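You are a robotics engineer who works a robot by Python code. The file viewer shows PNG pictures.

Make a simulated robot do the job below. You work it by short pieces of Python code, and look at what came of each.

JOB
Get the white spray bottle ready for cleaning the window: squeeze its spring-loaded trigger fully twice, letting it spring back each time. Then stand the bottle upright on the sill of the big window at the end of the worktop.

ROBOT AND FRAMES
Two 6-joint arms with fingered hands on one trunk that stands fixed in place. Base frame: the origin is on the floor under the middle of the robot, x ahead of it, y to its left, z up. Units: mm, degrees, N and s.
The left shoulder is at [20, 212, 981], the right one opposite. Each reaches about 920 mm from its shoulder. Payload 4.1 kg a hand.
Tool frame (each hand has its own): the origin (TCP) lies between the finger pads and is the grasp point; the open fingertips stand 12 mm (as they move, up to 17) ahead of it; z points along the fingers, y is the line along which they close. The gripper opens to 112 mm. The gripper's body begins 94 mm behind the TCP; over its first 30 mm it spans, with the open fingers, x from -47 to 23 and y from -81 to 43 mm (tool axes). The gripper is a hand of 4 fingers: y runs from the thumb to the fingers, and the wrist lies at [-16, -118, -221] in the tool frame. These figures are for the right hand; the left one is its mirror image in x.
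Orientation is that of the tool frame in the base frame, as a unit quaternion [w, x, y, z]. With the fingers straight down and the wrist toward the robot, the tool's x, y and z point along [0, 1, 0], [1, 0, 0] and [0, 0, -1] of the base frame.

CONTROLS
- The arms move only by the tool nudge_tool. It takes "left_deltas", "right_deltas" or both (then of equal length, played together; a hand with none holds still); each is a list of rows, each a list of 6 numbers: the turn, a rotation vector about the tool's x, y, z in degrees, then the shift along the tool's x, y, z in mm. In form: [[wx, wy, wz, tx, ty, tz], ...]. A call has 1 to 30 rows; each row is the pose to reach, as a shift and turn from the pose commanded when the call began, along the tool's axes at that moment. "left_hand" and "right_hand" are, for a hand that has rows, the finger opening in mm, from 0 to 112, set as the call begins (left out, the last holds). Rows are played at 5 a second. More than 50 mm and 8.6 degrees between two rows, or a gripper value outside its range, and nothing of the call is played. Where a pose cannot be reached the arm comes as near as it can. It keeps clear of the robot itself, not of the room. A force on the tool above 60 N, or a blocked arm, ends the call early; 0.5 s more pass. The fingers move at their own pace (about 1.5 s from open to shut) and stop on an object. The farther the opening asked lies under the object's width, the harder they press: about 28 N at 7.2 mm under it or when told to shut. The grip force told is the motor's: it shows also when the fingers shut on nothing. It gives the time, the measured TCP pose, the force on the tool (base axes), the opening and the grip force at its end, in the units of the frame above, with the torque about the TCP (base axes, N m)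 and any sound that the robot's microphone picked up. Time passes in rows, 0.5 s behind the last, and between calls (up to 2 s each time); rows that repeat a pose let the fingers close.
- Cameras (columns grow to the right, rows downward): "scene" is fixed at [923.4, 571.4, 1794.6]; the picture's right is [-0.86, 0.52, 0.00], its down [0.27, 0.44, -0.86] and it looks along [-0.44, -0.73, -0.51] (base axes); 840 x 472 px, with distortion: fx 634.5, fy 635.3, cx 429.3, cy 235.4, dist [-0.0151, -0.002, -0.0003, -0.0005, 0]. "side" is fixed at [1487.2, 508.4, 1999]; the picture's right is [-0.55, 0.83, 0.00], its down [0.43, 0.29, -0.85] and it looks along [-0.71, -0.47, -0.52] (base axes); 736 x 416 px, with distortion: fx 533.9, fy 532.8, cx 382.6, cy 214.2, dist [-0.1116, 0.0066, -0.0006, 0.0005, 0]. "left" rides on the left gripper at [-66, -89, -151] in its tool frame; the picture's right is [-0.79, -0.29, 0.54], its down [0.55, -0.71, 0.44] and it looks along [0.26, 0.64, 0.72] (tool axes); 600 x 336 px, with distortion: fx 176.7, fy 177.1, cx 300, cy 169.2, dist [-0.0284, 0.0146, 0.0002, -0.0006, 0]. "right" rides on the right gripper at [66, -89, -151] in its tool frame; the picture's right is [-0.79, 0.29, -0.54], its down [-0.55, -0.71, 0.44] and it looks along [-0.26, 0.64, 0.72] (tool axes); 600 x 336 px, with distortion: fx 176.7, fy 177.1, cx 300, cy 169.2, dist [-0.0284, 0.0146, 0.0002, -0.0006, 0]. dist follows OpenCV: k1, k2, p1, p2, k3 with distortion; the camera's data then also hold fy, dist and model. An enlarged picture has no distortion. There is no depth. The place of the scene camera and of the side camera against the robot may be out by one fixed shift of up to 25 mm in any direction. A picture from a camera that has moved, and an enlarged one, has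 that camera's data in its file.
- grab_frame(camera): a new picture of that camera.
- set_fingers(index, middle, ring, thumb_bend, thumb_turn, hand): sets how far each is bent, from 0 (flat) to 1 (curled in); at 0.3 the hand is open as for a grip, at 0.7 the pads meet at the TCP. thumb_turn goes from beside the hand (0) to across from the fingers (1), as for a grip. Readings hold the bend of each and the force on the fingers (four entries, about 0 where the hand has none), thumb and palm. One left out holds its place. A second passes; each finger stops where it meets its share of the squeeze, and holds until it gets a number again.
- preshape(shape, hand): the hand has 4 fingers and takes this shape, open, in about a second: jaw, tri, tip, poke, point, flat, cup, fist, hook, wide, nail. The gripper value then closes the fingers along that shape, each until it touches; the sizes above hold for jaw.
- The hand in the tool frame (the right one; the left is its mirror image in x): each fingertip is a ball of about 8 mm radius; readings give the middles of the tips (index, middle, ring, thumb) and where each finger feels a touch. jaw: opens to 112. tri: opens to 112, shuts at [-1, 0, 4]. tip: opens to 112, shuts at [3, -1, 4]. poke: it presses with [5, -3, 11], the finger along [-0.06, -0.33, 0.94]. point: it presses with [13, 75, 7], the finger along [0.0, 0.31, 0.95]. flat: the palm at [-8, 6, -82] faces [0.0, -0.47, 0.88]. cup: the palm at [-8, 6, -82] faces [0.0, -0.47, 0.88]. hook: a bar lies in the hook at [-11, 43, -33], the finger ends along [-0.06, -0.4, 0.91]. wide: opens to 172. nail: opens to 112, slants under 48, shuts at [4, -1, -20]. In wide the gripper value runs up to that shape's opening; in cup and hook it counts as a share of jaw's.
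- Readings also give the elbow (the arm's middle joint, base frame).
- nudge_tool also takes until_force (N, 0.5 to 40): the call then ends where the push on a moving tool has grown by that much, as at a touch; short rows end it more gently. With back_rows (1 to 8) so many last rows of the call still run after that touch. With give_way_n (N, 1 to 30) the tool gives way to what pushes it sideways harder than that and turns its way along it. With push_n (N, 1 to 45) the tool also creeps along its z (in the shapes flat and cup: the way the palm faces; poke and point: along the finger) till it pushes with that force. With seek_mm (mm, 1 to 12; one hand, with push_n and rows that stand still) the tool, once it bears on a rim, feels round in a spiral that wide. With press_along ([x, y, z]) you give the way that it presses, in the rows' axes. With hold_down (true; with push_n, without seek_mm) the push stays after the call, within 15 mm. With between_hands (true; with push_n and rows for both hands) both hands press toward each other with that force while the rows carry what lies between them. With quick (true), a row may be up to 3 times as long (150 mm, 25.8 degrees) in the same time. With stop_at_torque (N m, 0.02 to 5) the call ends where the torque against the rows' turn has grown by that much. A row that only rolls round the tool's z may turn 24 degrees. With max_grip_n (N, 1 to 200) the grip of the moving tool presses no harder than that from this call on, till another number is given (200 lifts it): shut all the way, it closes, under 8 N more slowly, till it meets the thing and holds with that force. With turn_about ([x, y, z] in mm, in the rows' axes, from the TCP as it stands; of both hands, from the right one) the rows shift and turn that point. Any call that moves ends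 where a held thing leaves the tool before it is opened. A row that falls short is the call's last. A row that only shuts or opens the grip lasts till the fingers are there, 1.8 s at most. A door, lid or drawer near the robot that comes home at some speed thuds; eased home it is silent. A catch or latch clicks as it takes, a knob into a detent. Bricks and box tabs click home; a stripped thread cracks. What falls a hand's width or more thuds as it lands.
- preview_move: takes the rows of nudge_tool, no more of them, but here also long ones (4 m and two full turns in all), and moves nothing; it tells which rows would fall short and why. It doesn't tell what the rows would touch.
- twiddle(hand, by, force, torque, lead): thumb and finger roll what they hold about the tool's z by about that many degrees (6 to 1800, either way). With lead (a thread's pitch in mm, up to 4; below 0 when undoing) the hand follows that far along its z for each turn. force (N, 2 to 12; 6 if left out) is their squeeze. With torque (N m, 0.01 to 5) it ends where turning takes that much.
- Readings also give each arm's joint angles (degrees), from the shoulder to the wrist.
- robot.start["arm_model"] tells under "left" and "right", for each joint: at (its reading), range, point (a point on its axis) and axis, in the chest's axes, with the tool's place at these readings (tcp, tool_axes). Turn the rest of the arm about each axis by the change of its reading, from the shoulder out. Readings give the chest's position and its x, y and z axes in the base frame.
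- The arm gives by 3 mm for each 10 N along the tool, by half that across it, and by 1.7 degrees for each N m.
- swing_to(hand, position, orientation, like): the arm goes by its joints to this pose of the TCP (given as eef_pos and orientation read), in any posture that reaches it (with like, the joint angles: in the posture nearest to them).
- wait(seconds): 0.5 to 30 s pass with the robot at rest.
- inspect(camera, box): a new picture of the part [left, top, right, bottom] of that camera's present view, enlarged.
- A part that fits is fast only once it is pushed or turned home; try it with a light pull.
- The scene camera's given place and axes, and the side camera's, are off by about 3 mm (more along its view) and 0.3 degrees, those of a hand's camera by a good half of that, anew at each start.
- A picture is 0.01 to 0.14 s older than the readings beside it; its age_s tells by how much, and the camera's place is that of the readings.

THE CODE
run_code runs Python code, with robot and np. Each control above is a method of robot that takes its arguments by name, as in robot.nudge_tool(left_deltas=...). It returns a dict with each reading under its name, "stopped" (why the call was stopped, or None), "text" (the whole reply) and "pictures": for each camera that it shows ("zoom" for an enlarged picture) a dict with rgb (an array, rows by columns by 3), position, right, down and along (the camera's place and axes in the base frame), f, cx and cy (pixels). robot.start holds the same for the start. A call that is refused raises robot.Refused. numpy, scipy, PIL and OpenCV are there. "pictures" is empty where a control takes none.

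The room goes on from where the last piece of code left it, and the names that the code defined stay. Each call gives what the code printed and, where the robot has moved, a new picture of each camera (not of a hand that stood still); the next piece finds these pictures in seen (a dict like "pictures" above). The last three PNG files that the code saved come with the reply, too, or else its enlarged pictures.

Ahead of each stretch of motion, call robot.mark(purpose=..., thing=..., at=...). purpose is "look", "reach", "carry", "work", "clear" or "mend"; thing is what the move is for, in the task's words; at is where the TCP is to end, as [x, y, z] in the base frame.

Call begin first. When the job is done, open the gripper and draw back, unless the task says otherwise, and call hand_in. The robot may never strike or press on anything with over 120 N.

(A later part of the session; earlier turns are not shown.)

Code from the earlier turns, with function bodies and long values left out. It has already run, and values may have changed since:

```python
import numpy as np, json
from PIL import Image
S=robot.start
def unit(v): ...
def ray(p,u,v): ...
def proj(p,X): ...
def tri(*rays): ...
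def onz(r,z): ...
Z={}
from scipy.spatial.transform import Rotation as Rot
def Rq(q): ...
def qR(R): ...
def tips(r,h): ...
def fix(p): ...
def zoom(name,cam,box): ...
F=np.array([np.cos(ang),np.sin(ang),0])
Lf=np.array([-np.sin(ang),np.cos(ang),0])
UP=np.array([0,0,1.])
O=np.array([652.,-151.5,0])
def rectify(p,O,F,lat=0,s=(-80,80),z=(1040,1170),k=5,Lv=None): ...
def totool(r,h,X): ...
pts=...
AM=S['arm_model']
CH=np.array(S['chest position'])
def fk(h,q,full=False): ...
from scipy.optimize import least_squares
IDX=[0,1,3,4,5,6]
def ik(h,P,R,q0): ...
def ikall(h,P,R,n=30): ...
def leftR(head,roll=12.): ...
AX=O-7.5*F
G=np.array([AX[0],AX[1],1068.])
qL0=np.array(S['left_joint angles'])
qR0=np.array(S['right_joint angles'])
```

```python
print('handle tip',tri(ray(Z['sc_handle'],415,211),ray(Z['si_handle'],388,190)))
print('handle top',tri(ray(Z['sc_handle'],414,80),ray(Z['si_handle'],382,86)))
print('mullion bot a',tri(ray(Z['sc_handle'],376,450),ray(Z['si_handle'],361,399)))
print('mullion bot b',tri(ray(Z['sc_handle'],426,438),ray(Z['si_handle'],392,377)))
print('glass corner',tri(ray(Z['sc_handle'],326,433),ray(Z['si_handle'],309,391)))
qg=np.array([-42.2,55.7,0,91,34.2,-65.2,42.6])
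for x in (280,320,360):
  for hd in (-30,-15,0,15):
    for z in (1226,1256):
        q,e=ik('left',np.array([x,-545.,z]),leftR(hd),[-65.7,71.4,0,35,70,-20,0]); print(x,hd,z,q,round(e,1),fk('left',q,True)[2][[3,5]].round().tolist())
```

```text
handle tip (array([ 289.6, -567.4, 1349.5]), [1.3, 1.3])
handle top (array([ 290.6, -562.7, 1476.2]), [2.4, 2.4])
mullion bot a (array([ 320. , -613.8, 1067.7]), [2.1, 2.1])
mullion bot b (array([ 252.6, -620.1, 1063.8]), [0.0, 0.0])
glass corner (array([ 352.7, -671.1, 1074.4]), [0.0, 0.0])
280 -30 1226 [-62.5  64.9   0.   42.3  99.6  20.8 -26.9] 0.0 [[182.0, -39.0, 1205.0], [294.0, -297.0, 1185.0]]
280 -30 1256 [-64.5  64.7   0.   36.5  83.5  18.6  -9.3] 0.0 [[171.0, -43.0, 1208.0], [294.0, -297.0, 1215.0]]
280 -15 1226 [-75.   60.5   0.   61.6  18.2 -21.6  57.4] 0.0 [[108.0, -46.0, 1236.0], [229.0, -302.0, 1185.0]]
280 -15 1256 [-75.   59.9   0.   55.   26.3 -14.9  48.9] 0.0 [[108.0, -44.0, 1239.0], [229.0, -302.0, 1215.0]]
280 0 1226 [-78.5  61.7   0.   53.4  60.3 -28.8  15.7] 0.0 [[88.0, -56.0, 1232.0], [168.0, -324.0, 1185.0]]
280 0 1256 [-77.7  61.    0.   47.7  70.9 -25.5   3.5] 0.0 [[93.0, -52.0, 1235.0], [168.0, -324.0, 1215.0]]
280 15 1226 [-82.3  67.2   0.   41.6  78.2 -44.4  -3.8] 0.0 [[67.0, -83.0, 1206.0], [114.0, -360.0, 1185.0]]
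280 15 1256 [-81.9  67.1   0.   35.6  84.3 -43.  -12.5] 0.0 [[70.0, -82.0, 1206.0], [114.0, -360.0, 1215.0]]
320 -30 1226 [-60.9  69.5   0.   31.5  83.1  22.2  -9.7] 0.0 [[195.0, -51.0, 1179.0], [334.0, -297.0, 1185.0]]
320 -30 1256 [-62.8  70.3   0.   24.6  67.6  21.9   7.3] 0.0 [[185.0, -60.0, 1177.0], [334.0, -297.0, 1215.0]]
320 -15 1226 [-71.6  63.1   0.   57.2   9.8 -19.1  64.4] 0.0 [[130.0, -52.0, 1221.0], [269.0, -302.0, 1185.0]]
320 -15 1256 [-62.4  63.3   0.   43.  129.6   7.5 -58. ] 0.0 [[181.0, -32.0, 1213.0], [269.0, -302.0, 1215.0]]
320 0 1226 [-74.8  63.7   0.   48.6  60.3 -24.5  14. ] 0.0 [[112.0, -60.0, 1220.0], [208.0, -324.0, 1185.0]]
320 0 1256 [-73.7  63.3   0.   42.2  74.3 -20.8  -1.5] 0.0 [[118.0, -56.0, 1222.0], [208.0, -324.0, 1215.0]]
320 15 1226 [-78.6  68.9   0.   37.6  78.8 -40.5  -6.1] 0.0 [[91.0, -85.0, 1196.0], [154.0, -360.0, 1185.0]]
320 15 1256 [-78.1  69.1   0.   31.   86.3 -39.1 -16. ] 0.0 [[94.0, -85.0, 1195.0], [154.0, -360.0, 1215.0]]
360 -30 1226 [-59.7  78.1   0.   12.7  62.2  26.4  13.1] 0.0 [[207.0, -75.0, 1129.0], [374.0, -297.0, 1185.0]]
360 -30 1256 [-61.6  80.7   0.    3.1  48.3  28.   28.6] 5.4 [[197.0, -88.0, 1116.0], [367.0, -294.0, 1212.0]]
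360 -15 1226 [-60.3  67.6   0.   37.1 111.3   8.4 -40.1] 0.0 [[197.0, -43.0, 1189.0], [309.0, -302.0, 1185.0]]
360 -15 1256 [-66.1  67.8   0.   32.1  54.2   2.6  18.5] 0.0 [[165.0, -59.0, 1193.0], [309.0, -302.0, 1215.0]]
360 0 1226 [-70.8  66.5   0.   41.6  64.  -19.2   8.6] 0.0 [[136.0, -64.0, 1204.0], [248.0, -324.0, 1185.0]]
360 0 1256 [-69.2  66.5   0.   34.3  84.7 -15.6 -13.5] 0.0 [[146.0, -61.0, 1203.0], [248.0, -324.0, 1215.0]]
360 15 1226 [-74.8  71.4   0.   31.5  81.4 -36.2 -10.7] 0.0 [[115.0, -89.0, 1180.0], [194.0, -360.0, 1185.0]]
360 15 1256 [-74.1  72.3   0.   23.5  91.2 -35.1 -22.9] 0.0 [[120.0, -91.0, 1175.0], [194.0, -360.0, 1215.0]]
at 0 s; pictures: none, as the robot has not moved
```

```python
HP=np.array([[12,63,4],[-11,64,4],[-34,64,0],[0,-64,2],[12,50,-41],[-11,72,-48],[-34,60,-48],[12,34,-88],[-34,32,-90],[5,-45,-55],[14,-29,-107],[66,-89,-151],[-16,-60,-145]],float)
def handpts(h,P,R):
    H=HP.copy()
    if h=='left': H[:,0]*=-1
    return P+H@R.T
def botdist(X):
    d=X-np.array([AX[0],AX[1],0]); s=d@F; l=d@Lf; z=X[:,2]
    d1=np.sqrt(np.maximum(np.maximum(s-63,-40-s),0)**2+np.maximum(abs(l)-17,0)**2+np.maximum(np.maximum(z-1150,1058-z),0)**2)
    d2=np.sqrt(np.maximum(abs(s)-55,0)**2+np.maximum(abs(l)-28,0)**2+np.maximum(z-1058,0)**2)
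    return np.minimum(d1,d2)
for back in (80,100):
  qpre,e=ik('left',G+back*Lf,leftR(44),[-42,45.6,0,115.4,31.3,-77.2,50.8])
  for t in np.linspace(0,1,11):
    q=qL0+(qpre-qL0)*t; P,R,pts=fk('left',q,True); H=handpts('left',P,R)
    print(round(t,1),P.round(),botdist(H).min().round(),H[:,2].min().round())
for q in ([-37.1,-17.1,0,97.1,-48.7,30,54],[-37.1,-25,0,90,-48.7,50,54],[-37.1,-30,0,85,-48.7,70,54],[-37.1,-32,0,85,-48.7,91,54]):
    P,R,pts=fk('right',q,True); H=handpts('right',P,R); print(q,P.round(),H.min(0).round(),H.max(0).round(),pts[[3,5]].round().tolist())
```

```text
0.0 [ 320.  -15. 1254.] 281.0 1250.0
0.1 [ 333.  -86. 1228.] 229.0 1223.0
0.2 [ 346. -149. 1208.] 196.0 1199.0
0.3 [ 363. -199. 1192.] 178.0 1181.0
0.4 [ 387. -236. 1180.] 158.0 1166.0
0.5 [ 420. -257. 1169.] 127.0 1154.0
0.6 [ 459. -260. 1156.] 89.0 1141.0
0.7 [ 502. -244. 1139.] 43.0 1122.0
0.8 [ 542. -210. 1118.] 7.0 1098.0
0.9 [ 574. -160. 1093.] 12.0 1072.0
1.0 [ 591.  -99. 1068.] 51.0 1040.0
0.0 [ 320.  -15. 1254.] 281.0 1250.0
0.1 [ 333.  -86. 1227.] 229.0 1222.0
0.2 [ 345. -147. 1205.] 197.0 1197.0
0.3 [ 360. -197. 1189.] 180.0 1177.0
0.4 [ 383. -232. 1176.] 159.0 1162.0
0.5 [ 415. -251. 1164.] 128.0 1149.0
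0.6 [ 453. -252. 1151.] 91.0 1135.0
0.7 [ 494. -235. 1134.] 47.0 1116.0
0.8 [ 533. -199. 1114.] 9.0 1093.0
0.9 [ 562. -147. 1090.] 26.0 1069.0
1.0 [ 577.  -85. 1068.] 70.0 1040.0
[-37.1, -17.1, 0, 97.1, -48.7, 30, 54] [ 419. -205. 1427.] [ 241. -280. 1383.] [ 473. -196. 1509.] [[-40.0, -380.0, 1309.0], [194.0, -307.0, 1475.0]]
[-37.1, -25, 0, 90, -48.7, 50, 54] [ 357. -322. 1436.] [ 190. -395. 1398.] [ 407. -289. 1519.] [[-80.0, -403.0, 1286.0], [120.0, -376.0, 1503.0]]
[-37.1, -30, 0, 85, -48.7, 70, 54] [ 292. -402. 1401.] [ 152. -474. 1374.] [ 346. -349. 1513.] [[-104.0, -416.0, 1268.0], [67.0, -422.0, 1510.0]]
[-37.1, -32, 0, 85, -48.7, 91, 54] [ 231. -437. 1331.] [ 124. -511. 1320.] [ 288. -371. 1482.] [[-113.0, -421.0, 1261.0], [51.0, -434.0, 1507.0]]
at 0 s; pictures: none, as the robot has not moved
```

```python
G=np.array([AX[0],AX[1],1071.])+4*F
RG=leftR(44); PRE=G+75*Lf
qpre,e=ik('left',PRE,RG,[-42,45.6,0,115.4,31.3,-77.2,50.8]); print(qpre,e)
def bez(pts,t):
    pts=[np.array(p,float) for p in pts]
    while len(pts)>1: pts=[a+(b-a)*t for a,b in zip(pts[:-1],pts[1:])]
    return pts[0]
def jointpath(h,qa,qb,curve,nb=3,w=0.6):
    ts=np.linspace(0,1,21)
    def qq(c,t):
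        q=qa+(qb-qa)*t; C=c.reshape(nb,6)
        q=q.copy(); q[IDX]+=sum(C[k]*np.sin((k+1)*np.pi*t) for k in range(nb)); return q
    def f(c):
        r=[fk(h,qq(c,t))[0]-curve(t) for t in ts[1:-1]]
        return np.r_[np.concatenate(r)*0.25,(c.reshape(nb,6)*(np.arange(1,nb+1)**2)[:,None]).ravel()*w]
    c=least_squares(f,np.zeros(nb*6)).x
    return lambda t:qq(c,t)
def rows_from(P0,R0,poses):
    return [list(np.r_[np.degrees(Rot.from_matrix(R0.T@R).as_rotvec()),R0.T@(P-P0)].round(2)) for P,R in poses]
def steps(P0,R0,poses):
    a=[(P0,R0)]+list(poses)
    return np.array([[np.linalg.norm(b[0]-c[0]),np.degrees(Rot.from_matrix(b[1].T@c[1]).magnitude())] for b,c in zip(a[:-1],a[1:])])
def ease(n,k=0.25):
    t=np.linspace(0,1,400); v=np.minimum(1,np.minimum(t,1-t)/k); v=np.sin(v*np.pi/2)+0.02; s=np.cumsum(v); s=(s-s[0])/(s[-1]-s[0])
    return np.interp(np.arange(1,n+1)/n,t,s)
PL0=np.array(S['left_eef_pos']); RL0=Rq(S['left_orientation'])
Pm,Rm=fk('left',qL0)
path=jointpath('left',qL0,qpre,lambda t:bez([Pm,Pm+[110,-10,-50],PRE+70*Lf+[0,0,20],PRE],t))
ts=ease(22)
poses=[]
for t in ts:
    q=path(t);P,R=fk('left',q); P=P+(PL0-Pm)*(1-t); poses.append((P,R))
    print(round(t,2),q,P.round(),botdist(handpts('left',P,R)).min().round())
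poses[-1]=(PRE,RG)
print(steps(PL0,RL0,poses).T)
rows1=rows_from(PL0,RL0,poses)
print(robot.preview_move(left_deltas=rows1)['text'])
```

```text
[-41.6  47.5   0.  109.5  31.5 -73.7  48.8] 3.4603126203650235e-13
0.01 [-64.8   7.8   0.   86.7 -29.9  72.7  37.1] [ 324.  -17. 1251.] 276.0
0.03 [-62.8   7.4   0.   88.  -28.5  69.5  37.3] [ 332.  -19. 1246.] 267.0
0.07 [-59.9   6.7   0.   90.  -26.4  64.4  37.6] [ 345.  -21. 1238.] 254.0
0.12 [-56.2   6.    0.   92.5 -23.7  58.   37.9] [ 360.  -23. 1229.] 238.0
0.17 [-52.2   5.4   0.   95.4 -20.6  50.7  38.4] [ 377.  -24. 1220.] 221.0
0.22 [-48.3   5.2   0.   98.3 -17.3  43.1  38.8] [ 395.  -26. 1210.] 204.0
0.28 [-44.7   5.4   0.  101.3 -13.9  35.4  39.3] [ 413.  -29. 1200.] 188.0
0.34 [-41.6   6.1   0.  104.2 -10.4  27.6  39.9] [ 431.  -32. 1189.] 172.0
0.39 [-39.    7.2   0.  107.   -6.9  19.8  40.4] [ 448.  -35. 1177.] 158.0
0.45 [-36.9   8.9   0.  109.6  -3.3  11.9  41. ] [ 465.  -39. 1164.] 143.0
0.5 [-35.4  11.    0.  112.    0.4   3.9  41.6] [ 482.  -44. 1151.] 129.0
0.56 [-34.5  13.6   0.  113.9   4.1  -4.2  42.3] [ 498.  -49. 1138.] 116.0
0.61 [-34.1  16.6   0.  115.5   7.7 -12.4  43. ] [ 515.  -55. 1126.] 104.0
0.67 [-34.2  20.    0.  116.4  11.3 -20.7  43.7] [ 532.  -61. 1115.] 93.0
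0.72 [-34.8  23.8   0.  116.7  14.8 -29.2  44.5] [ 548.  -68. 1105.] 81.0
0.78 [-35.7  28.    0.  116.3  18.3 -37.8  45.3] [ 563.  -75. 1097.] 71.0
0.83 [-36.9  32.5   0.  115.3  21.7 -46.6  46.1] [ 577.  -82. 1090.] 62.0
0.89 [-38.3  37.1   0.  113.8  24.8 -55.1  46.9] [ 588.  -88. 1084.] 55.0
0.93 [-39.6  41.3   0.  112.2  27.6 -62.6  47.7] [ 594.  -94. 1079.] 50.0
0.97 [-40.7  44.6   0.  110.8  29.7 -68.5  48.3] [ 597.  -97. 1075.] 48.0
0.99 [-41.4  46.7   0.  109.9  31.  -72.3  48.6] [ 597.  -99. 1072.] 46.0
1.0 [-41.6  47.5   0.  109.5  31.5 -73.7  48.8] [ 597. -100. 1071.] 45.0
[[ 3.9  9.9 14.7 18.  19.8 20.4 20.6 20.9 21.3 21.6 21.8 21.7 21.4 20.9 20.1 18.8 17.  13.9  9.8  6.2  3.6  1.3]
 [ 1.   2.7  4.2  5.5  6.3  6.6  6.6  6.6  6.5  6.4  6.2  6.1  6.   5.9  5.8  5.9  6.   5.9  5.3  4.2  2.7  1. ]]
every row is in reach
left fingertips at the last pose, as now bent (base frame): [[642.0, -61.0, 1096.0], [647.0, -57.0, 1074.0], [647.0, -51.0, 1052.0], [554.0, -144.0, 1058.0]]
at 0 s; pictures: scene, side
```

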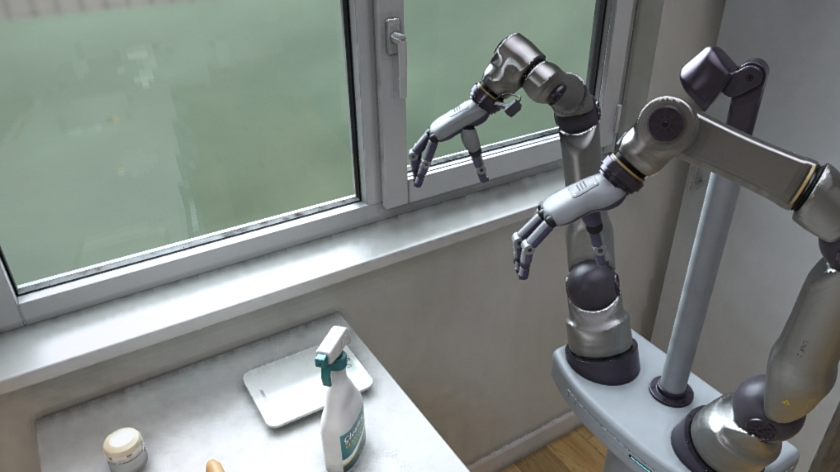

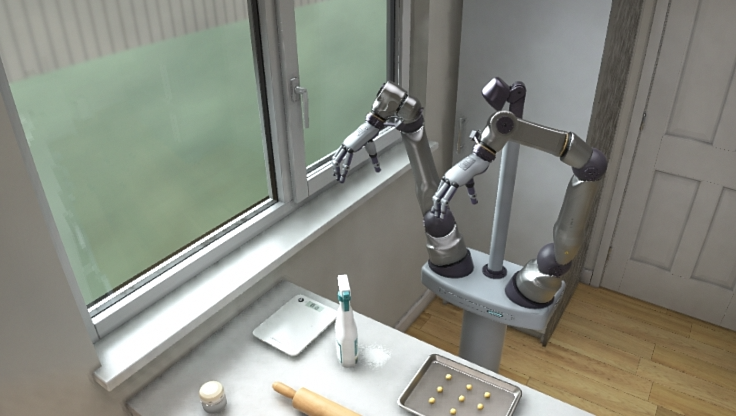

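```python
PR0=np.array(S['right_eef_pos']); RR0=Rq(S['right_orientation'])
qRp=np.array([-37.1,-23,0,91,-48.7,40,54.]); PRp,RRp=fk('right',qRp); H=handpts('right',PRp,RRp); print(PRp,H.min(0),H.max(0))
SP=np.array([372.,-548,1229]); HD=3.
def carrypose(t,P0=G,P1=SP+[0,0,25],h0=44.,h1=HD):
    return bez([P0,P0+[0,0,140],np.array([480,-330,1275.]),P1+[10,40,10],P1],t),leftR(h0+(h1-h0)*t)
q=qpre.copy()
for t in np.linspace(0,1,11):
    P,R=carrypose(t); q,e=ik('left',P,R,q); print(round(t,1),P.round(),q,round(e,1))
Lp=poses[1::2]+[(G,RG)]+[carrypose(t) for t in np.linspace(0,1,15)[1:]]+[(SP,leftR(HD))]
Rp=[(PR0,RR0)]*11+[fk('right',qR0+(qRp-qR0)*t) for t in (.25,.5,.75,1)]; Rp+= [Rp[-1]]*(len(Lp)-len(Rp))
print(len(Lp))
print(robot.preview_move(left_deltas=rows_from(PL0,RL0,Lp),right_deltas=rows_from(PR0,RR0,Rp))['text'])
```

```text
[ 375.2 -287.1 1461.3] [ 198.3 -363.2 1417.7] [ 423.8 -268.3 1539.5]
0.0 [ 649. -154. 1071.] [-41.9  55.4   0.   90.8  34.  -64.6  42.4] 0.0
0.1 [ 640. -164. 1122.] [-43.1  49.6   0.   90.4  33.6 -57.3  40. ] 0.0
0.2 [ 616. -191. 1165.] [-46.3  45.8   0.   88.9  35.8 -51.5  36.8] 0.0
0.3 [ 582. -230. 1199.] [-50.9  43.9   0.   86.2  39.8 -47.   32.5] 0.0
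0.4 [ 543. -279. 1224.] [-55.9  44.    0.   81.8  45.  -43.4  27.4] 0.0
0.5 [ 502. -333. 1242.] [-60.8  45.9   0.   75.7  50.8 -40.2  21.8] 0.0
0.6 [ 463. -388. 1253.] [-64.9  49.5   0.   67.9  56.8 -37.   15.7] 0.0
0.7 [ 428. -441. 1259.] [-68.   54.1   0.   58.5  63.2 -33.2   8.9] 0.0
0.8 [ 400. -487. 1260.] [-69.7  59.5   0.   48.1  70.6 -28.8   0.8] 0.0
0.9 [ 381. -524. 1258.] [-70.   64.8   0.   37.8  79.8 -23.7  -9.1] 0.0
1.0 [ 372. -548. 1254.] [-68.8  69.    0.   29.5  90.9 -18.1 -20.5] 0.0
27
every row is in reach
left fingertips at the last pose, as now bent (base frame): [[431.0, -548.0, 1254.0], [437.0, -548.0, 1232.0], [442.0, -544.0, 1209.0], [310.0, -553.0, 1216.0]]
right fingertips at the last pose, as now bent (base frame): [[420.0, -292.0, 1507.0], [424.0, -312.0, 1496.0], [424.0, -334.0, 1487.0], [332.0, -268.0, 1418.0]]
at 0 s; pictures: scene, side
```

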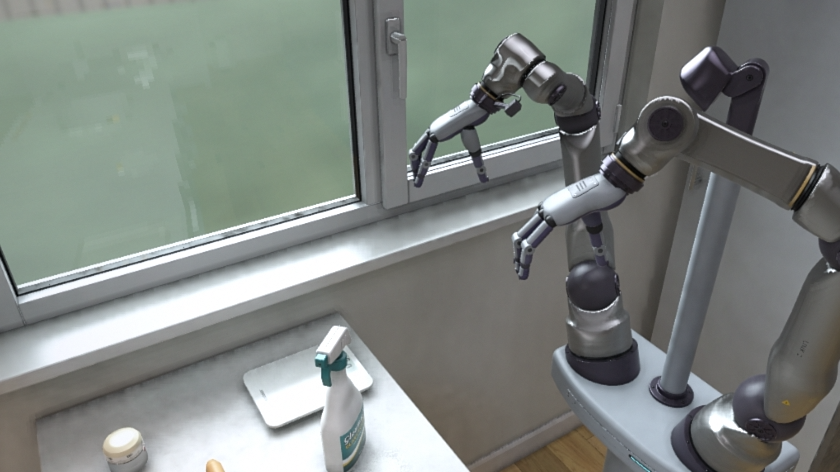

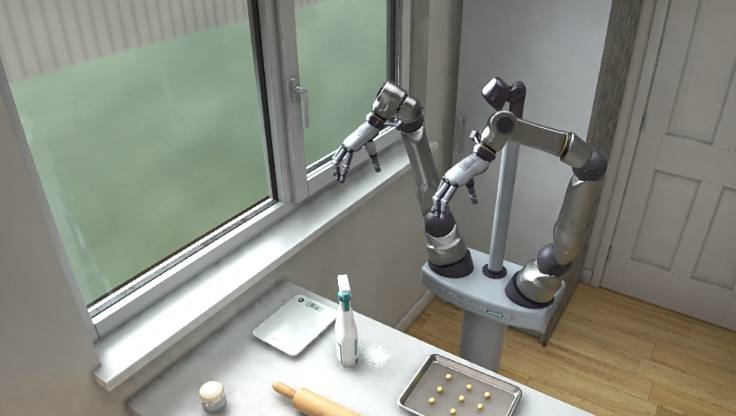

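```python
robot.mark(purpose='reach',thing='white spray bottle',at=PRE.round().tolist())
r=robot.nudge_tool(left_deltas=rows1)
print(r['text'])
CL=(PRE,RG)
```

```text
t: 4.7
left_eef_pos: [597.4, -99.4, 1072.2]
left_orientation: [0.675, 0.343, 0.619, -0.209]
left_ft_force: [0.0, -0.4, 0.4]
left_ft_torque: [-0.02, -0.02, -0.02]
left_gripper_width: 112.0
left_grasp_force: 0.0
left_shape: jaw
left_bend: [0.3, 0.3, 0.3, 0.3, 0.97]
left_finger forces: [0.0, 0.0, 0.0, 0.1, 0.0, 0.0]
left_fingertips: [[-12.4, 63.4, 3.9], [11.4, 64.3, 4.1], [34.1, 63.9, 0.0], [-0.5, -64.9, 2.2]]
left_joint angles: [-41.5, 47.2, 0.0, 109.9, 31.2, -73.6, 49.0]
left_elbow: [244.7, 102.4, 1261.3]
right_eef_pos: [306.1, -349.4, 1253.8]
right_orientation: [0.0, 0.857, 0.515, 0.0]
right_ft_force: [-0.1, 0.9, -0.1]
right_ft_torque: [0.01, 0.01, -0.03]
right_gripper_width: 111.5
right_grasp_force: 0.0
right_shape: jaw
right_bend: [0.3, 0.3, 0.3, 0.3, 0.97]
right_finger forces: [0.0, 0.1, 0.1, 0.1, 0.1, 0.0]
right_fingertips: [[12.2, 62.7, 3.7], [-11.4, 64.3, 3.6], [-33.6, 63.7, 0.4], [0.4, -63.5, 2.4]]
right_joint angles: [-37.1, -17.1, 0.0, 97.1, -48.7, 91.0, 54.0]
right_elbow: [-42.8, -376.9, 1307.5]
left joints allow a turn about the tool's z of: [250.0, -70.0]
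chest position: [-0.3, 0.2, 980.5]
chest axes: [[1.0, 0.0, 0.0], [0.0, 1.0, 0.0], [0.0, 0.0, 1.0]]
at 5 s; pictures: scene, left, side
```

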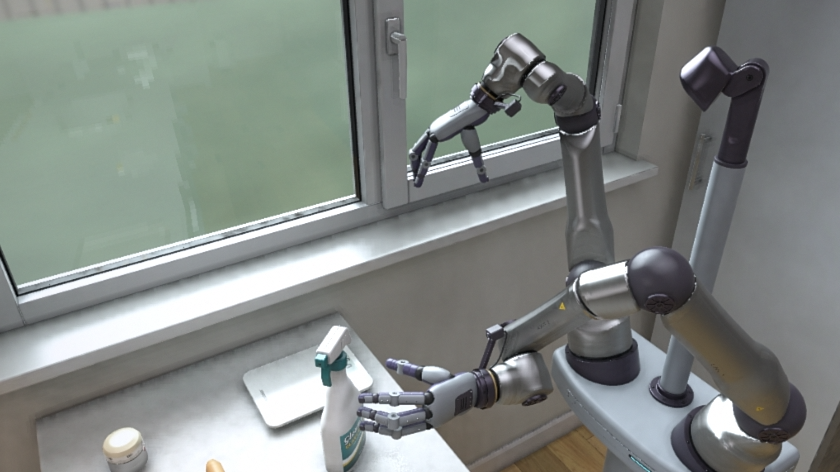

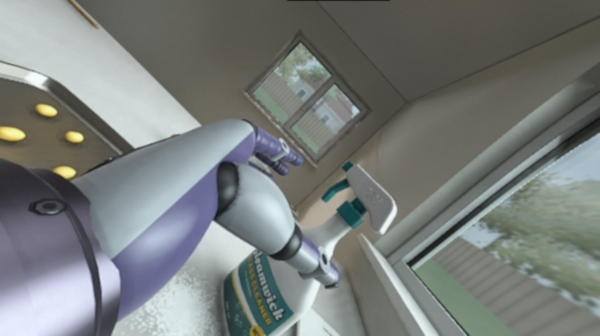

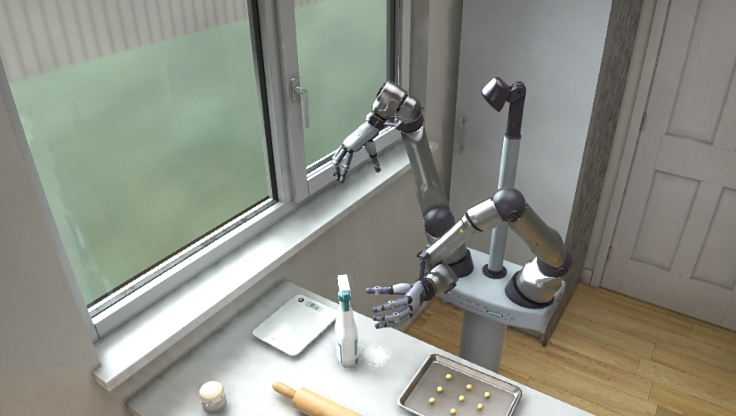

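```python
z=zoom('l2','left',[290,150,420,260]); print({a:b for a,b in z.items() if a!='rgb'})
A0=np.array([AX[0],AX[1],0])
Image.fromarray(rectify(Z['l2'],A0,F,s=(-70,80),z=(1020,1160),k=6)).save('a.png')
zz=zoom('sc2','scene',[300,315,460,445])
print(proj(zz,tips(r,'left')))
Image.fromarray(zz['rgb']).save('b.png')
zz=zoom('si2','side',[320,265,430,335])
print(proj(zz,tips(r,'left')))
Image.fromarray(zz['rgb']).save('c.png')
```

```text
{'position': array([ 419.1,  -59.7, 1117.6]), 'right': array([ 0.1, -0.7,  0.7]), 'down': array([-0.1, -0.7, -0.7]), 'along': array([ 1. , -0. , -0.1]), 'f': 527.7, 'cx': 133.1, 'cy': 57.7, 'age_s': 0.017}
[[363.8 297. ]
 [361.6 347.4]
 [370.2 395.1]
 [463.  169.6]]
[[373.4 253.3]
 [375.6 303.1]
 [386.9 347.4]
 [334.  140.5]]
at 5 s; pictures: a.png, b.png, c.png
```

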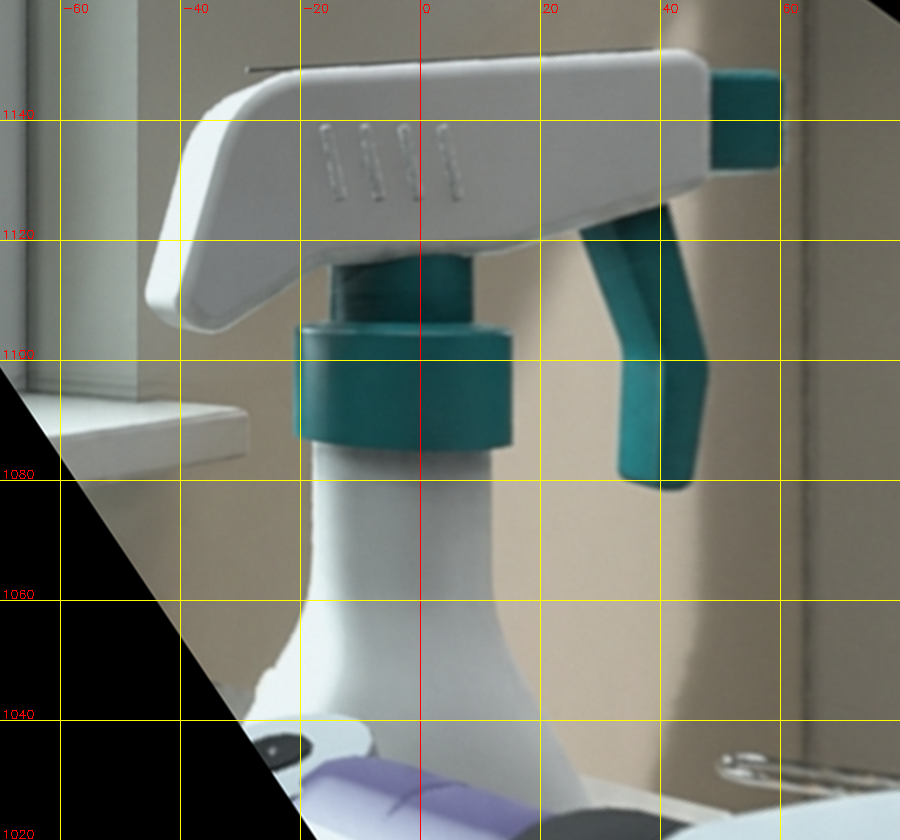

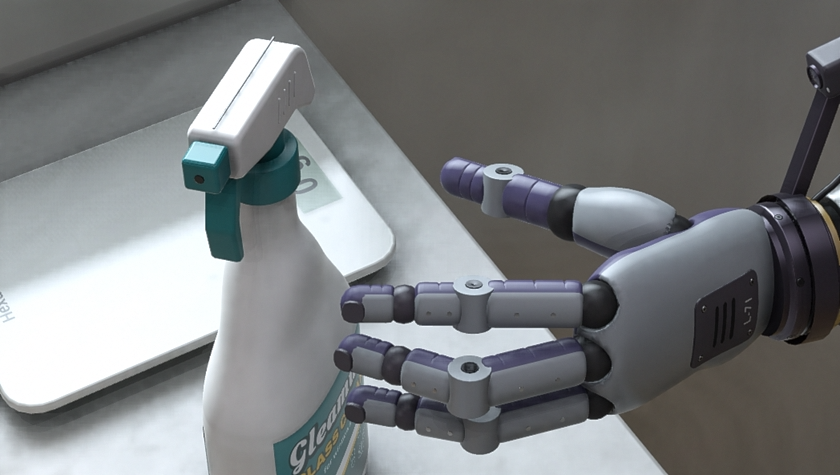

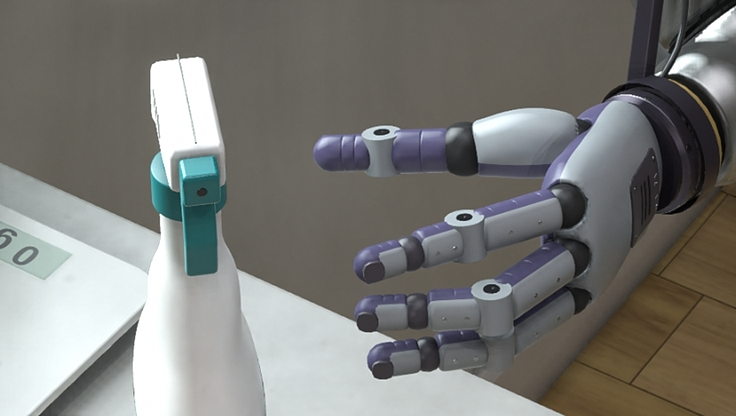

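```python
T=tips(r,'left')
obs_sc=[(357,302),(352,353),(361,402),(459,176)]; obs_si=[(372,262),(374,311),(385,357),(332,153)]
d=[tri(ray(Z['sc2'],*a),ray(Z['si2'],*b))[0]-t for a,b,t in zip(obs_sc,obs_si,T)]; print(np.array(d)); d=np.mean(d,0)
def loc(X): X=np.array(X)-A0; return np.array([X@F,X@Lf,X[2]])
def lray(s,z): o=np.array(Z['l2']['position']); return o,unit(A0+s*F+z*UP-o)
for n,a,b in [('ridge back',(273,38),(177,53)),('ridge front',(213,128),(196,143)),('nozzle',(200,179),(201,192)),('trig tip',(226,258),(202,273)),('collar',(265,170),(188,188))]:
    X,e=tri(ray(Z['sc2'],*a),ray(Z['si2'],*b)); print(n,loc(X-d),e)
X,e=tri(lray(-29,1148.3),ray(Z['r_head'],350,186),ray(Z['l_head'],259,51)); print('rb hand cams',loc(X),e)
X,e=tri(lray(-3,1095),ray(Z['r_head'],303,255),ray(Z['l_head'],290,186)); print('collar hand cams',loc(X),e)
```

```text
[[ 3.9  1.7 -0.4]
 [ 5.7  2.9  1.7]
 [ 5.4  2.4  0.5]
 [ 2.2 -0.1 -4.6]]
ridge back [ -30.6    1.  1147.4] [0.4, 0.4]
ridge front [  35.9    1.2 1151.1] [1.0, 1.0]
nozzle [  51.8    1.  1137.3] [0.8, 0.8]
trig tip [  37.1    1.2 1079.5] [0.7, 0.7]
collar [  -9.7    1.  1088.5] [0.8, 0.8]
rb hand cams [ -28.5    2.8 1148. ] [1.2, 0.5, 1.5]
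collar hand cams [  -4.2    7.3 1096.1] [1.7, 0.3, 1.5]
at 5 s; pictures: none, as the robot has not moved
```

```python
AXN=A0-4*F+2*Lf
G=AXN+3*F-2*Lf+1073*UP; print(G)
poses=[(bez([CL[0],G+45*Lf,G],t),RG) for t in ease(7,0.4)]
robot.mark(purpose='reach',thing='white spray bottle',at=G.round().tolist())
r=robot.nudge_tool(left_deltas=rows_from(*CL,poses)); CL=poses[-1]
def show(r,h='left'):
    print('t',r['t'],'stopped',r['stopped'])
    for l in r['text'].split('\n'):
        if not l.startswith('right' if h=='left' else 'left') and not l.startswith('chest'): print('  ',l)
show(r)
z=zoom('l3','left',[260,130,440,290])
Image.fromarray(rectify(z,AXN,F,s=(-80,90),z=(1010,1160),k=5)).save('a.png')
Image.fromarray(zoom('sc3','scene',[295,315,425,425])['rgb']).save('b.png')
Image.fromarray(zoom('si3','side',[315,265,405,335])['rgb']).save('c.png')
```

```text
[ 645.9 -157.4 1073. ]
t 6.5 stopped None
   t: 6.5
   left_eef_pos: [646.0, -157.6, 1074.4]
   left_orientation: [0.678, 0.341, 0.618, -0.206]
   left_ft_force: [0.3, -0.8, 0.1]
   left_ft_torque: [0.03, 0.01, 0.02]
   left_gripper_width: 112.0
   left_grasp_force: 0.1
   left_shape: jaw
   left_bend: [0.3, 0.3, 0.3, 0.3, 0.97]
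   left_finger forces: [0.0, 0.1, 0.1, 0.0, 0.1, 0.0]
   left_fingertips: [[-12.4, 63.4, 3.9], [11.4, 64.3, 4.1], [34.1, 63.9, 0.0], [-0.5, -64.9, 2.2]]
   left_joint angles: [-42.5, 55.1, 0.0, 90.9, 34.9, -64.9, 42.0]
   left_elbow: [257.7, 70.2, 1228.7]
   left joints allow a turn about the tool's z of: [260.0, -80.0]
at 7 s; pictures: scene, left, side, a.png, b.png, c.png
```

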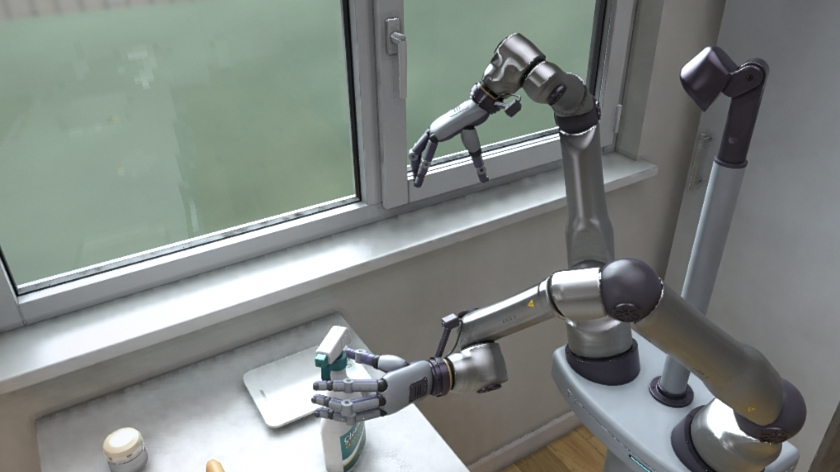

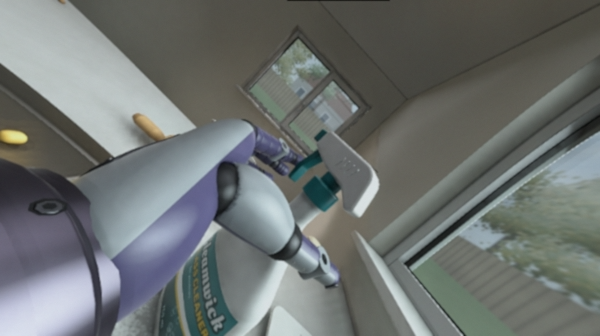

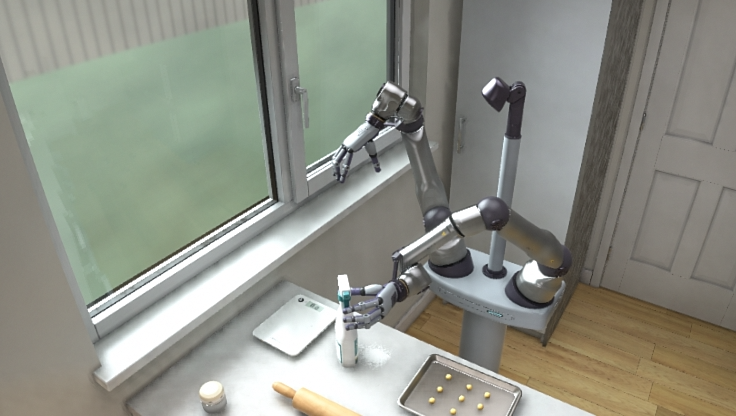

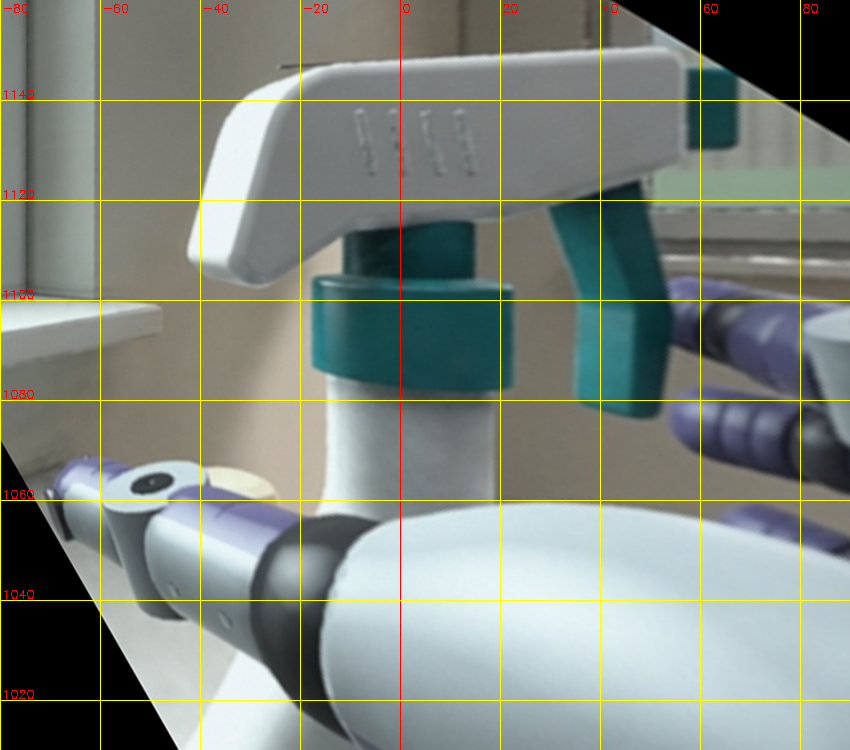

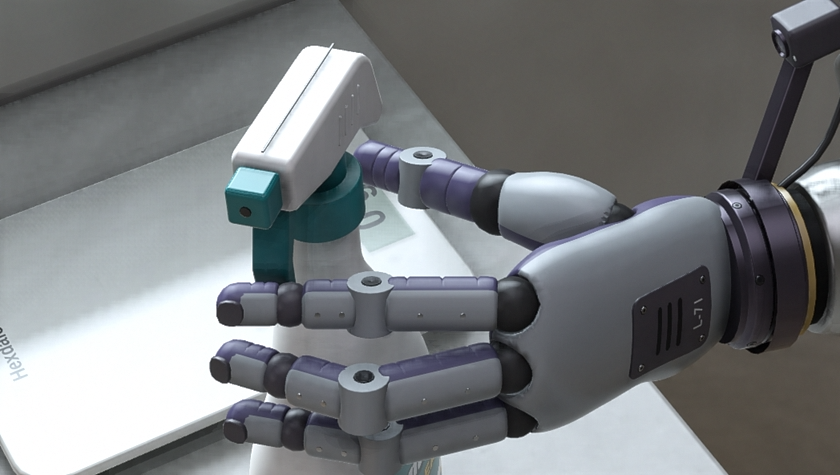

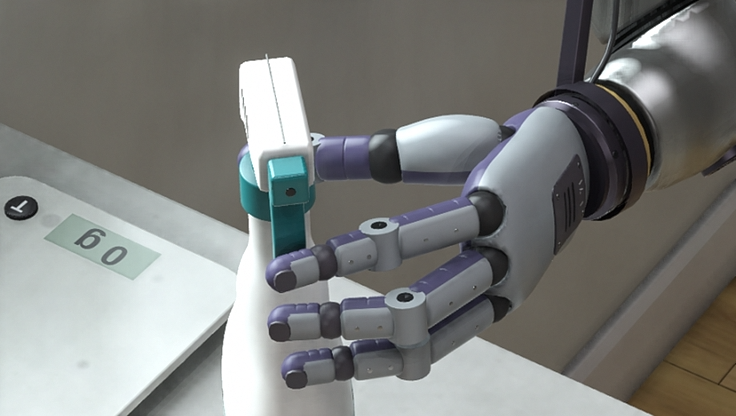

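```python
G=G-6*UP-2*Lf+1*F
robot.mark(purpose='reach',thing='white spray bottle',at=G.round().tolist())
r=robot.nudge_tool(left_deltas=rows_from(*CL,[(G,RG)])); CL=(G,RG)
print(r['left_eef_pos'],r['left_finger forces'],r['left_ft_force'])
r=robot.set_fingers(hand='left',middle=0.75,ring=0.75,thumb_bend=0.75)
show(r); print(np.array([[(t-AXN)@F,(t-AXN)@Lf,t[2]] for t in tips(r,'left')]))
def look(tag,ax=None,f=None):
    z=zoom('l'+tag,'left',[260,130,440,290])
    Image.fromarray(rectify(z,AXN if ax is None else ax,F if f is None else f,s=(-80,90),z=(1010,1160),k=5)).save('a.png')
    Image.fromarray(zoom('sc'+tag,'scene',[295,315,425,425])['rgb']).save('b.png')
    Image.fromarray(zoom('si'+tag,'side',[300,265,420,375])['rgb']).save('c.png')
look('4')
```

```text
[646.3, -156.0, 1066.9] [0.0, 0.0, 0.1, 0.0, 0.0, 0.0] [0.5, 0.7, 0.5]
t 9.2 stopped None
   t: 9.2
   left_eef_pos: [647.7, -156.5, 1067.2]
   left_orientation: [0.677, 0.34, 0.619, -0.208]
   left_ft_force: [0.4, -1.3, -1.4]
   left_mean force: [-0.15, -0.72, -0.18]
   left_ft_torque: [-0.17, -0.05, -0.01]
   left_gripper_width: 64.1
   left_grasp_force: 21.8
   left_shape: fingers
   left_bend: [0.27, 0.59, 0.56, 0.74, 1.0]
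   left_finger forces: [7.0, 6.8, 8.6, 0.0, 22.0, 0.0]
   left_fingertips: [[-12.3, 68.0, 1.7], [10.6, 21.6, 5.3], [30.6, 26.6, 2.3], [-3.5, -11.4, 5.1]]
   left_touch: [[-13.8, 55.4, -12.4], [10.1, 18.5, 3.0], [31.6, 23.3, 0.2], [-1.1, -7.7, 1.1]]
   left_joint angles: [-42.2, 55.7, 0.0, 91.0, 34.4, -65.3, 42.8]
   left_elbow: [262.1, 65.3, 1225.1]
[[  69.    -4.1 1093. ]
 [  28.2   -7.9 1061.2]
 [  37.2   -4.9 1042.6]
 [  -6.9   -7.7 1068.3]]
at 9 s; pictures: scene, left, side, a.png, b.png, c.png
```

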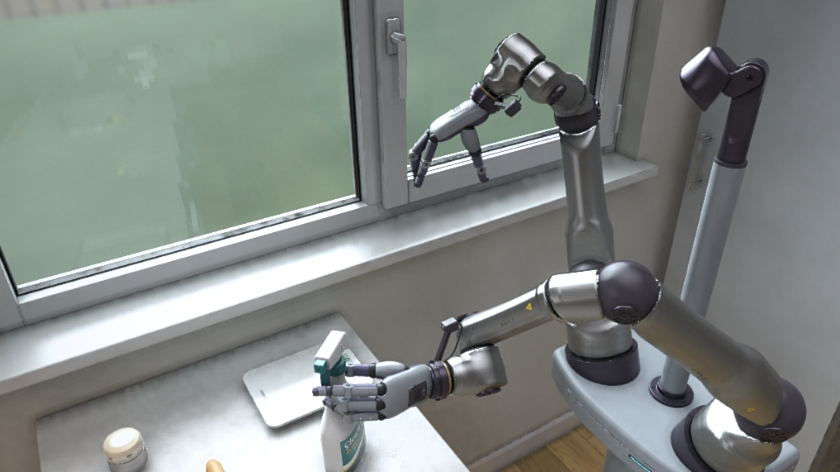

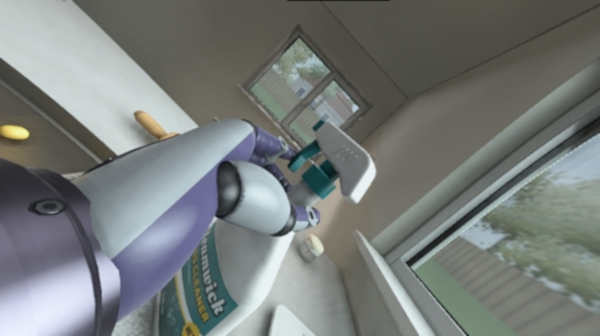

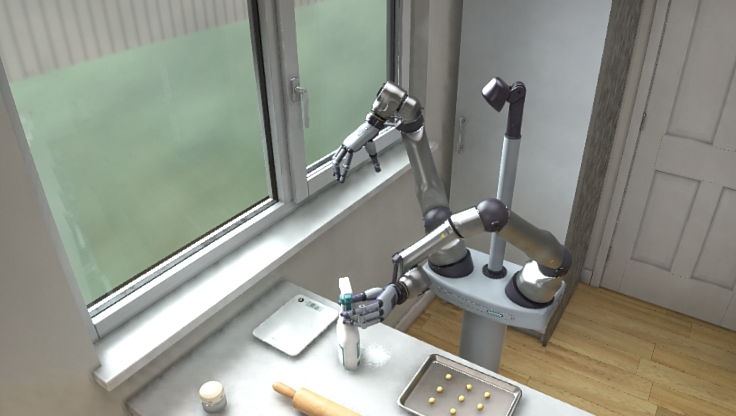

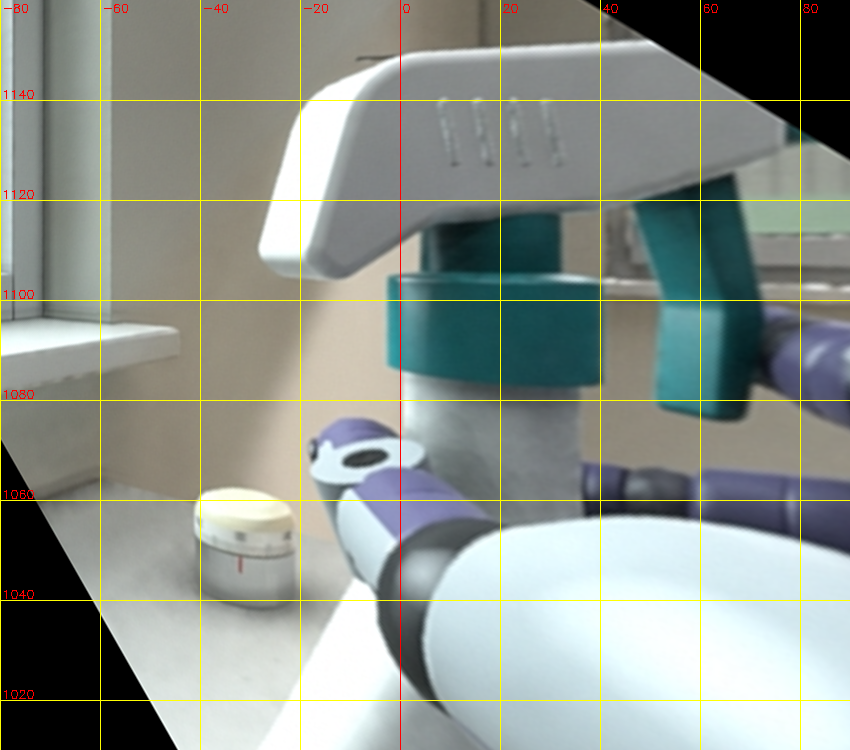

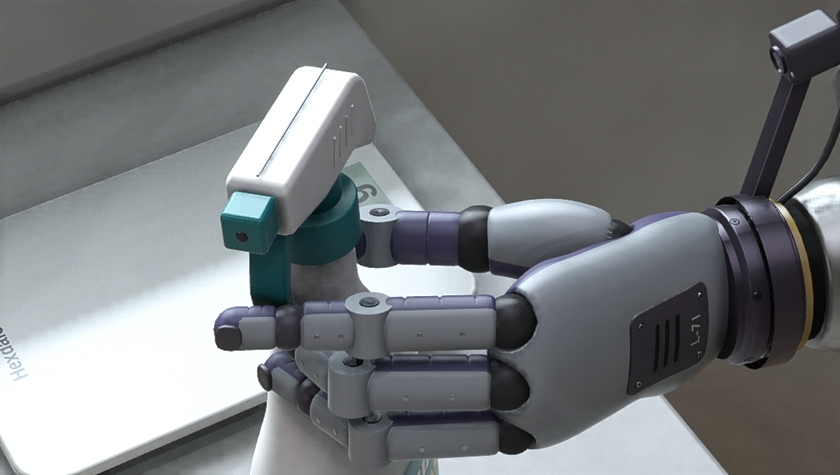

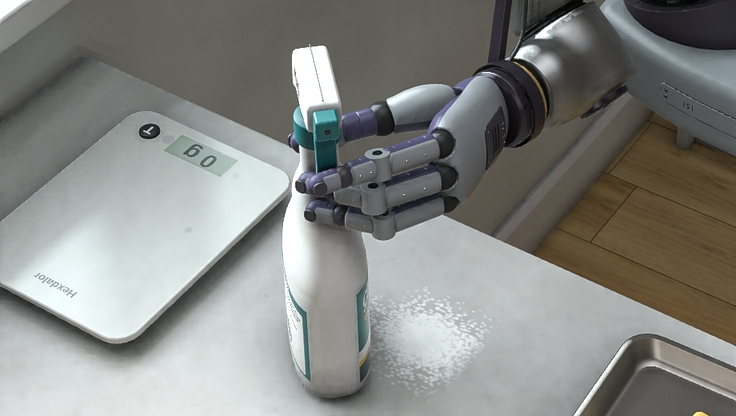

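```python
r4=r
Image.fromarray(zoom('r4','right',[95,0,205,110])['rgb']).save('a.png')
Image.fromarray(zoom('l4b','left',[255,135,375,255])['rgb']).save('b.png')
Image.fromarray(zoom('si4b','side',[325,280,400,335])['rgb']).save('c.png')
for n,a,b in [('ridge back',(325,64),(310,46)),('ridge front',(258,176),(319,104)),('nozzle',(241,237),(328,132))]:
    X,e=tri(ray(Z['sc4'],*a),ray(Z['si4'],*b)); print(n,loc(X-d),totool(r,'left',X-d),e)
```

```text
ridge back [ -17.3    3.3 1147.8] [-82.6  -1.5  -3.7] [1.6, 1.6]
ridge front [  42.6    2.1 1145.1] [-67.9  56.6  -2.4] [1.4, 1.4]
nozzle [  65.8    5.2 1139.1] [-57.3  78.1  -5.4] [0.7, 0.7]
at 9 s; pictures: a.png, b.png, c.png
```

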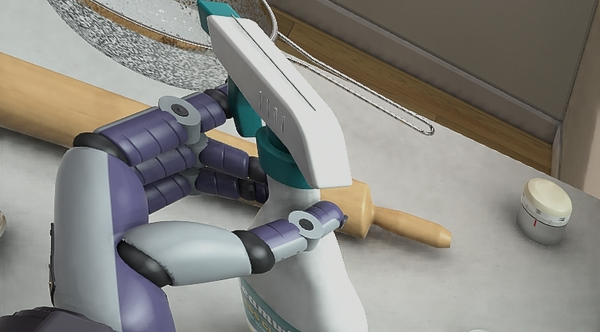

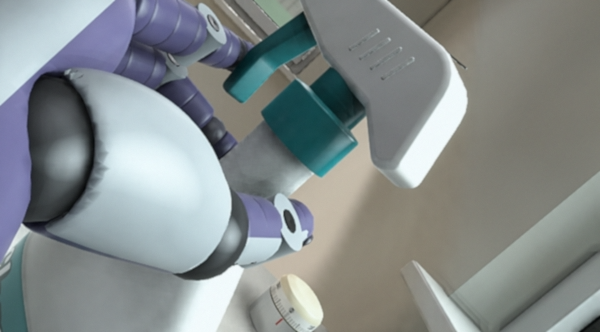

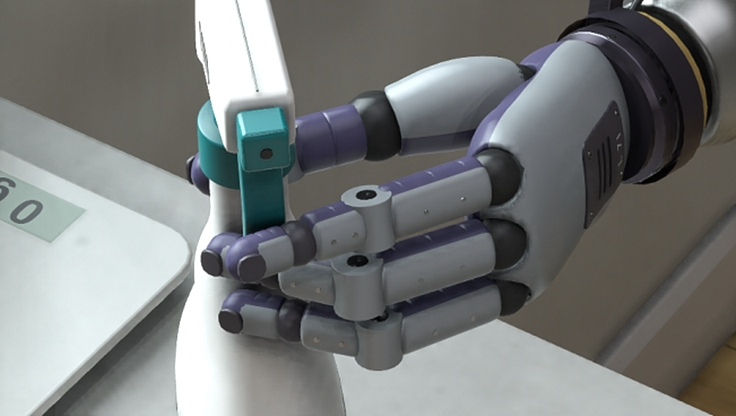

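```python
P1=G+20*UP
robot.mark(purpose='carry',thing='white spray bottle',at=P1.round().tolist())
poses=[(G+20*UP*t,RG) for t in (0.2,0.55,0.85,1)]
r=robot.nudge_tool(left_deltas=rows_from(*CL,poses)); CL=poses[-1]
show(r)
def look(tag):
    z=zoom('l'+tag,'left',[245,115,425,275])
    ax=AXN+10.5*F+3*Lf
    Image.fromarray(rectify(z,ax,F,s=(-60,90),z=(1050,1185),k=6)).save('a.png')
    Image.fromarray(zoom('sc'+tag,'scene',[280,300,430,472])['rgb']).save('b.png')
    Image.fromarray(zoom('r'+tag,'right',[90,0,210,145])['rgb']).save('c.png')
look('5')
```

```text
t 10.4 stopped None
   t: 10.4
   left_eef_pos: [648.3, -156.0, 1086.6]
   left_orientation: [0.677, 0.339, 0.619, -0.208]
   left_ft_force: [-0.1, 0.2, -8.5]
   left_ft_torque: [-0.15, 0.0, 0.05]
   left_gripper_width: 65.0
   left_grasp_force: 21.5
   left_shape: fingers
   left_bend: [0.27, 0.59, 0.57, 0.74, 1.0]
   left_finger forces: [7.1, 6.9, 8.3, 0.0, 20.7, 0.0]
   left_fingertips: [[-12.3, 68.0, 1.7], [11.2, 23.2, 4.8], [30.7, 27.2, 1.0], [2.5, -10.6, 4.4]]
   left_touch: [[-14.4, 54.7, -12.9], [9.6, 18.2, 2.0], [31.9, 22.9, -1.9], [2.3, -7.3, -1.4]]
   left_joint angles: [-42.7, 53.9, 0.0, 89.8, 35.8, -63.0, 40.6]
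   left_elbow: [256.7, 73.8, 1233.7]
   left joints allow a turn about the tool's z of: [250.0, -90.0]
at 10 s; pictures: scene, left, side, a.png, b.png, c.png
```

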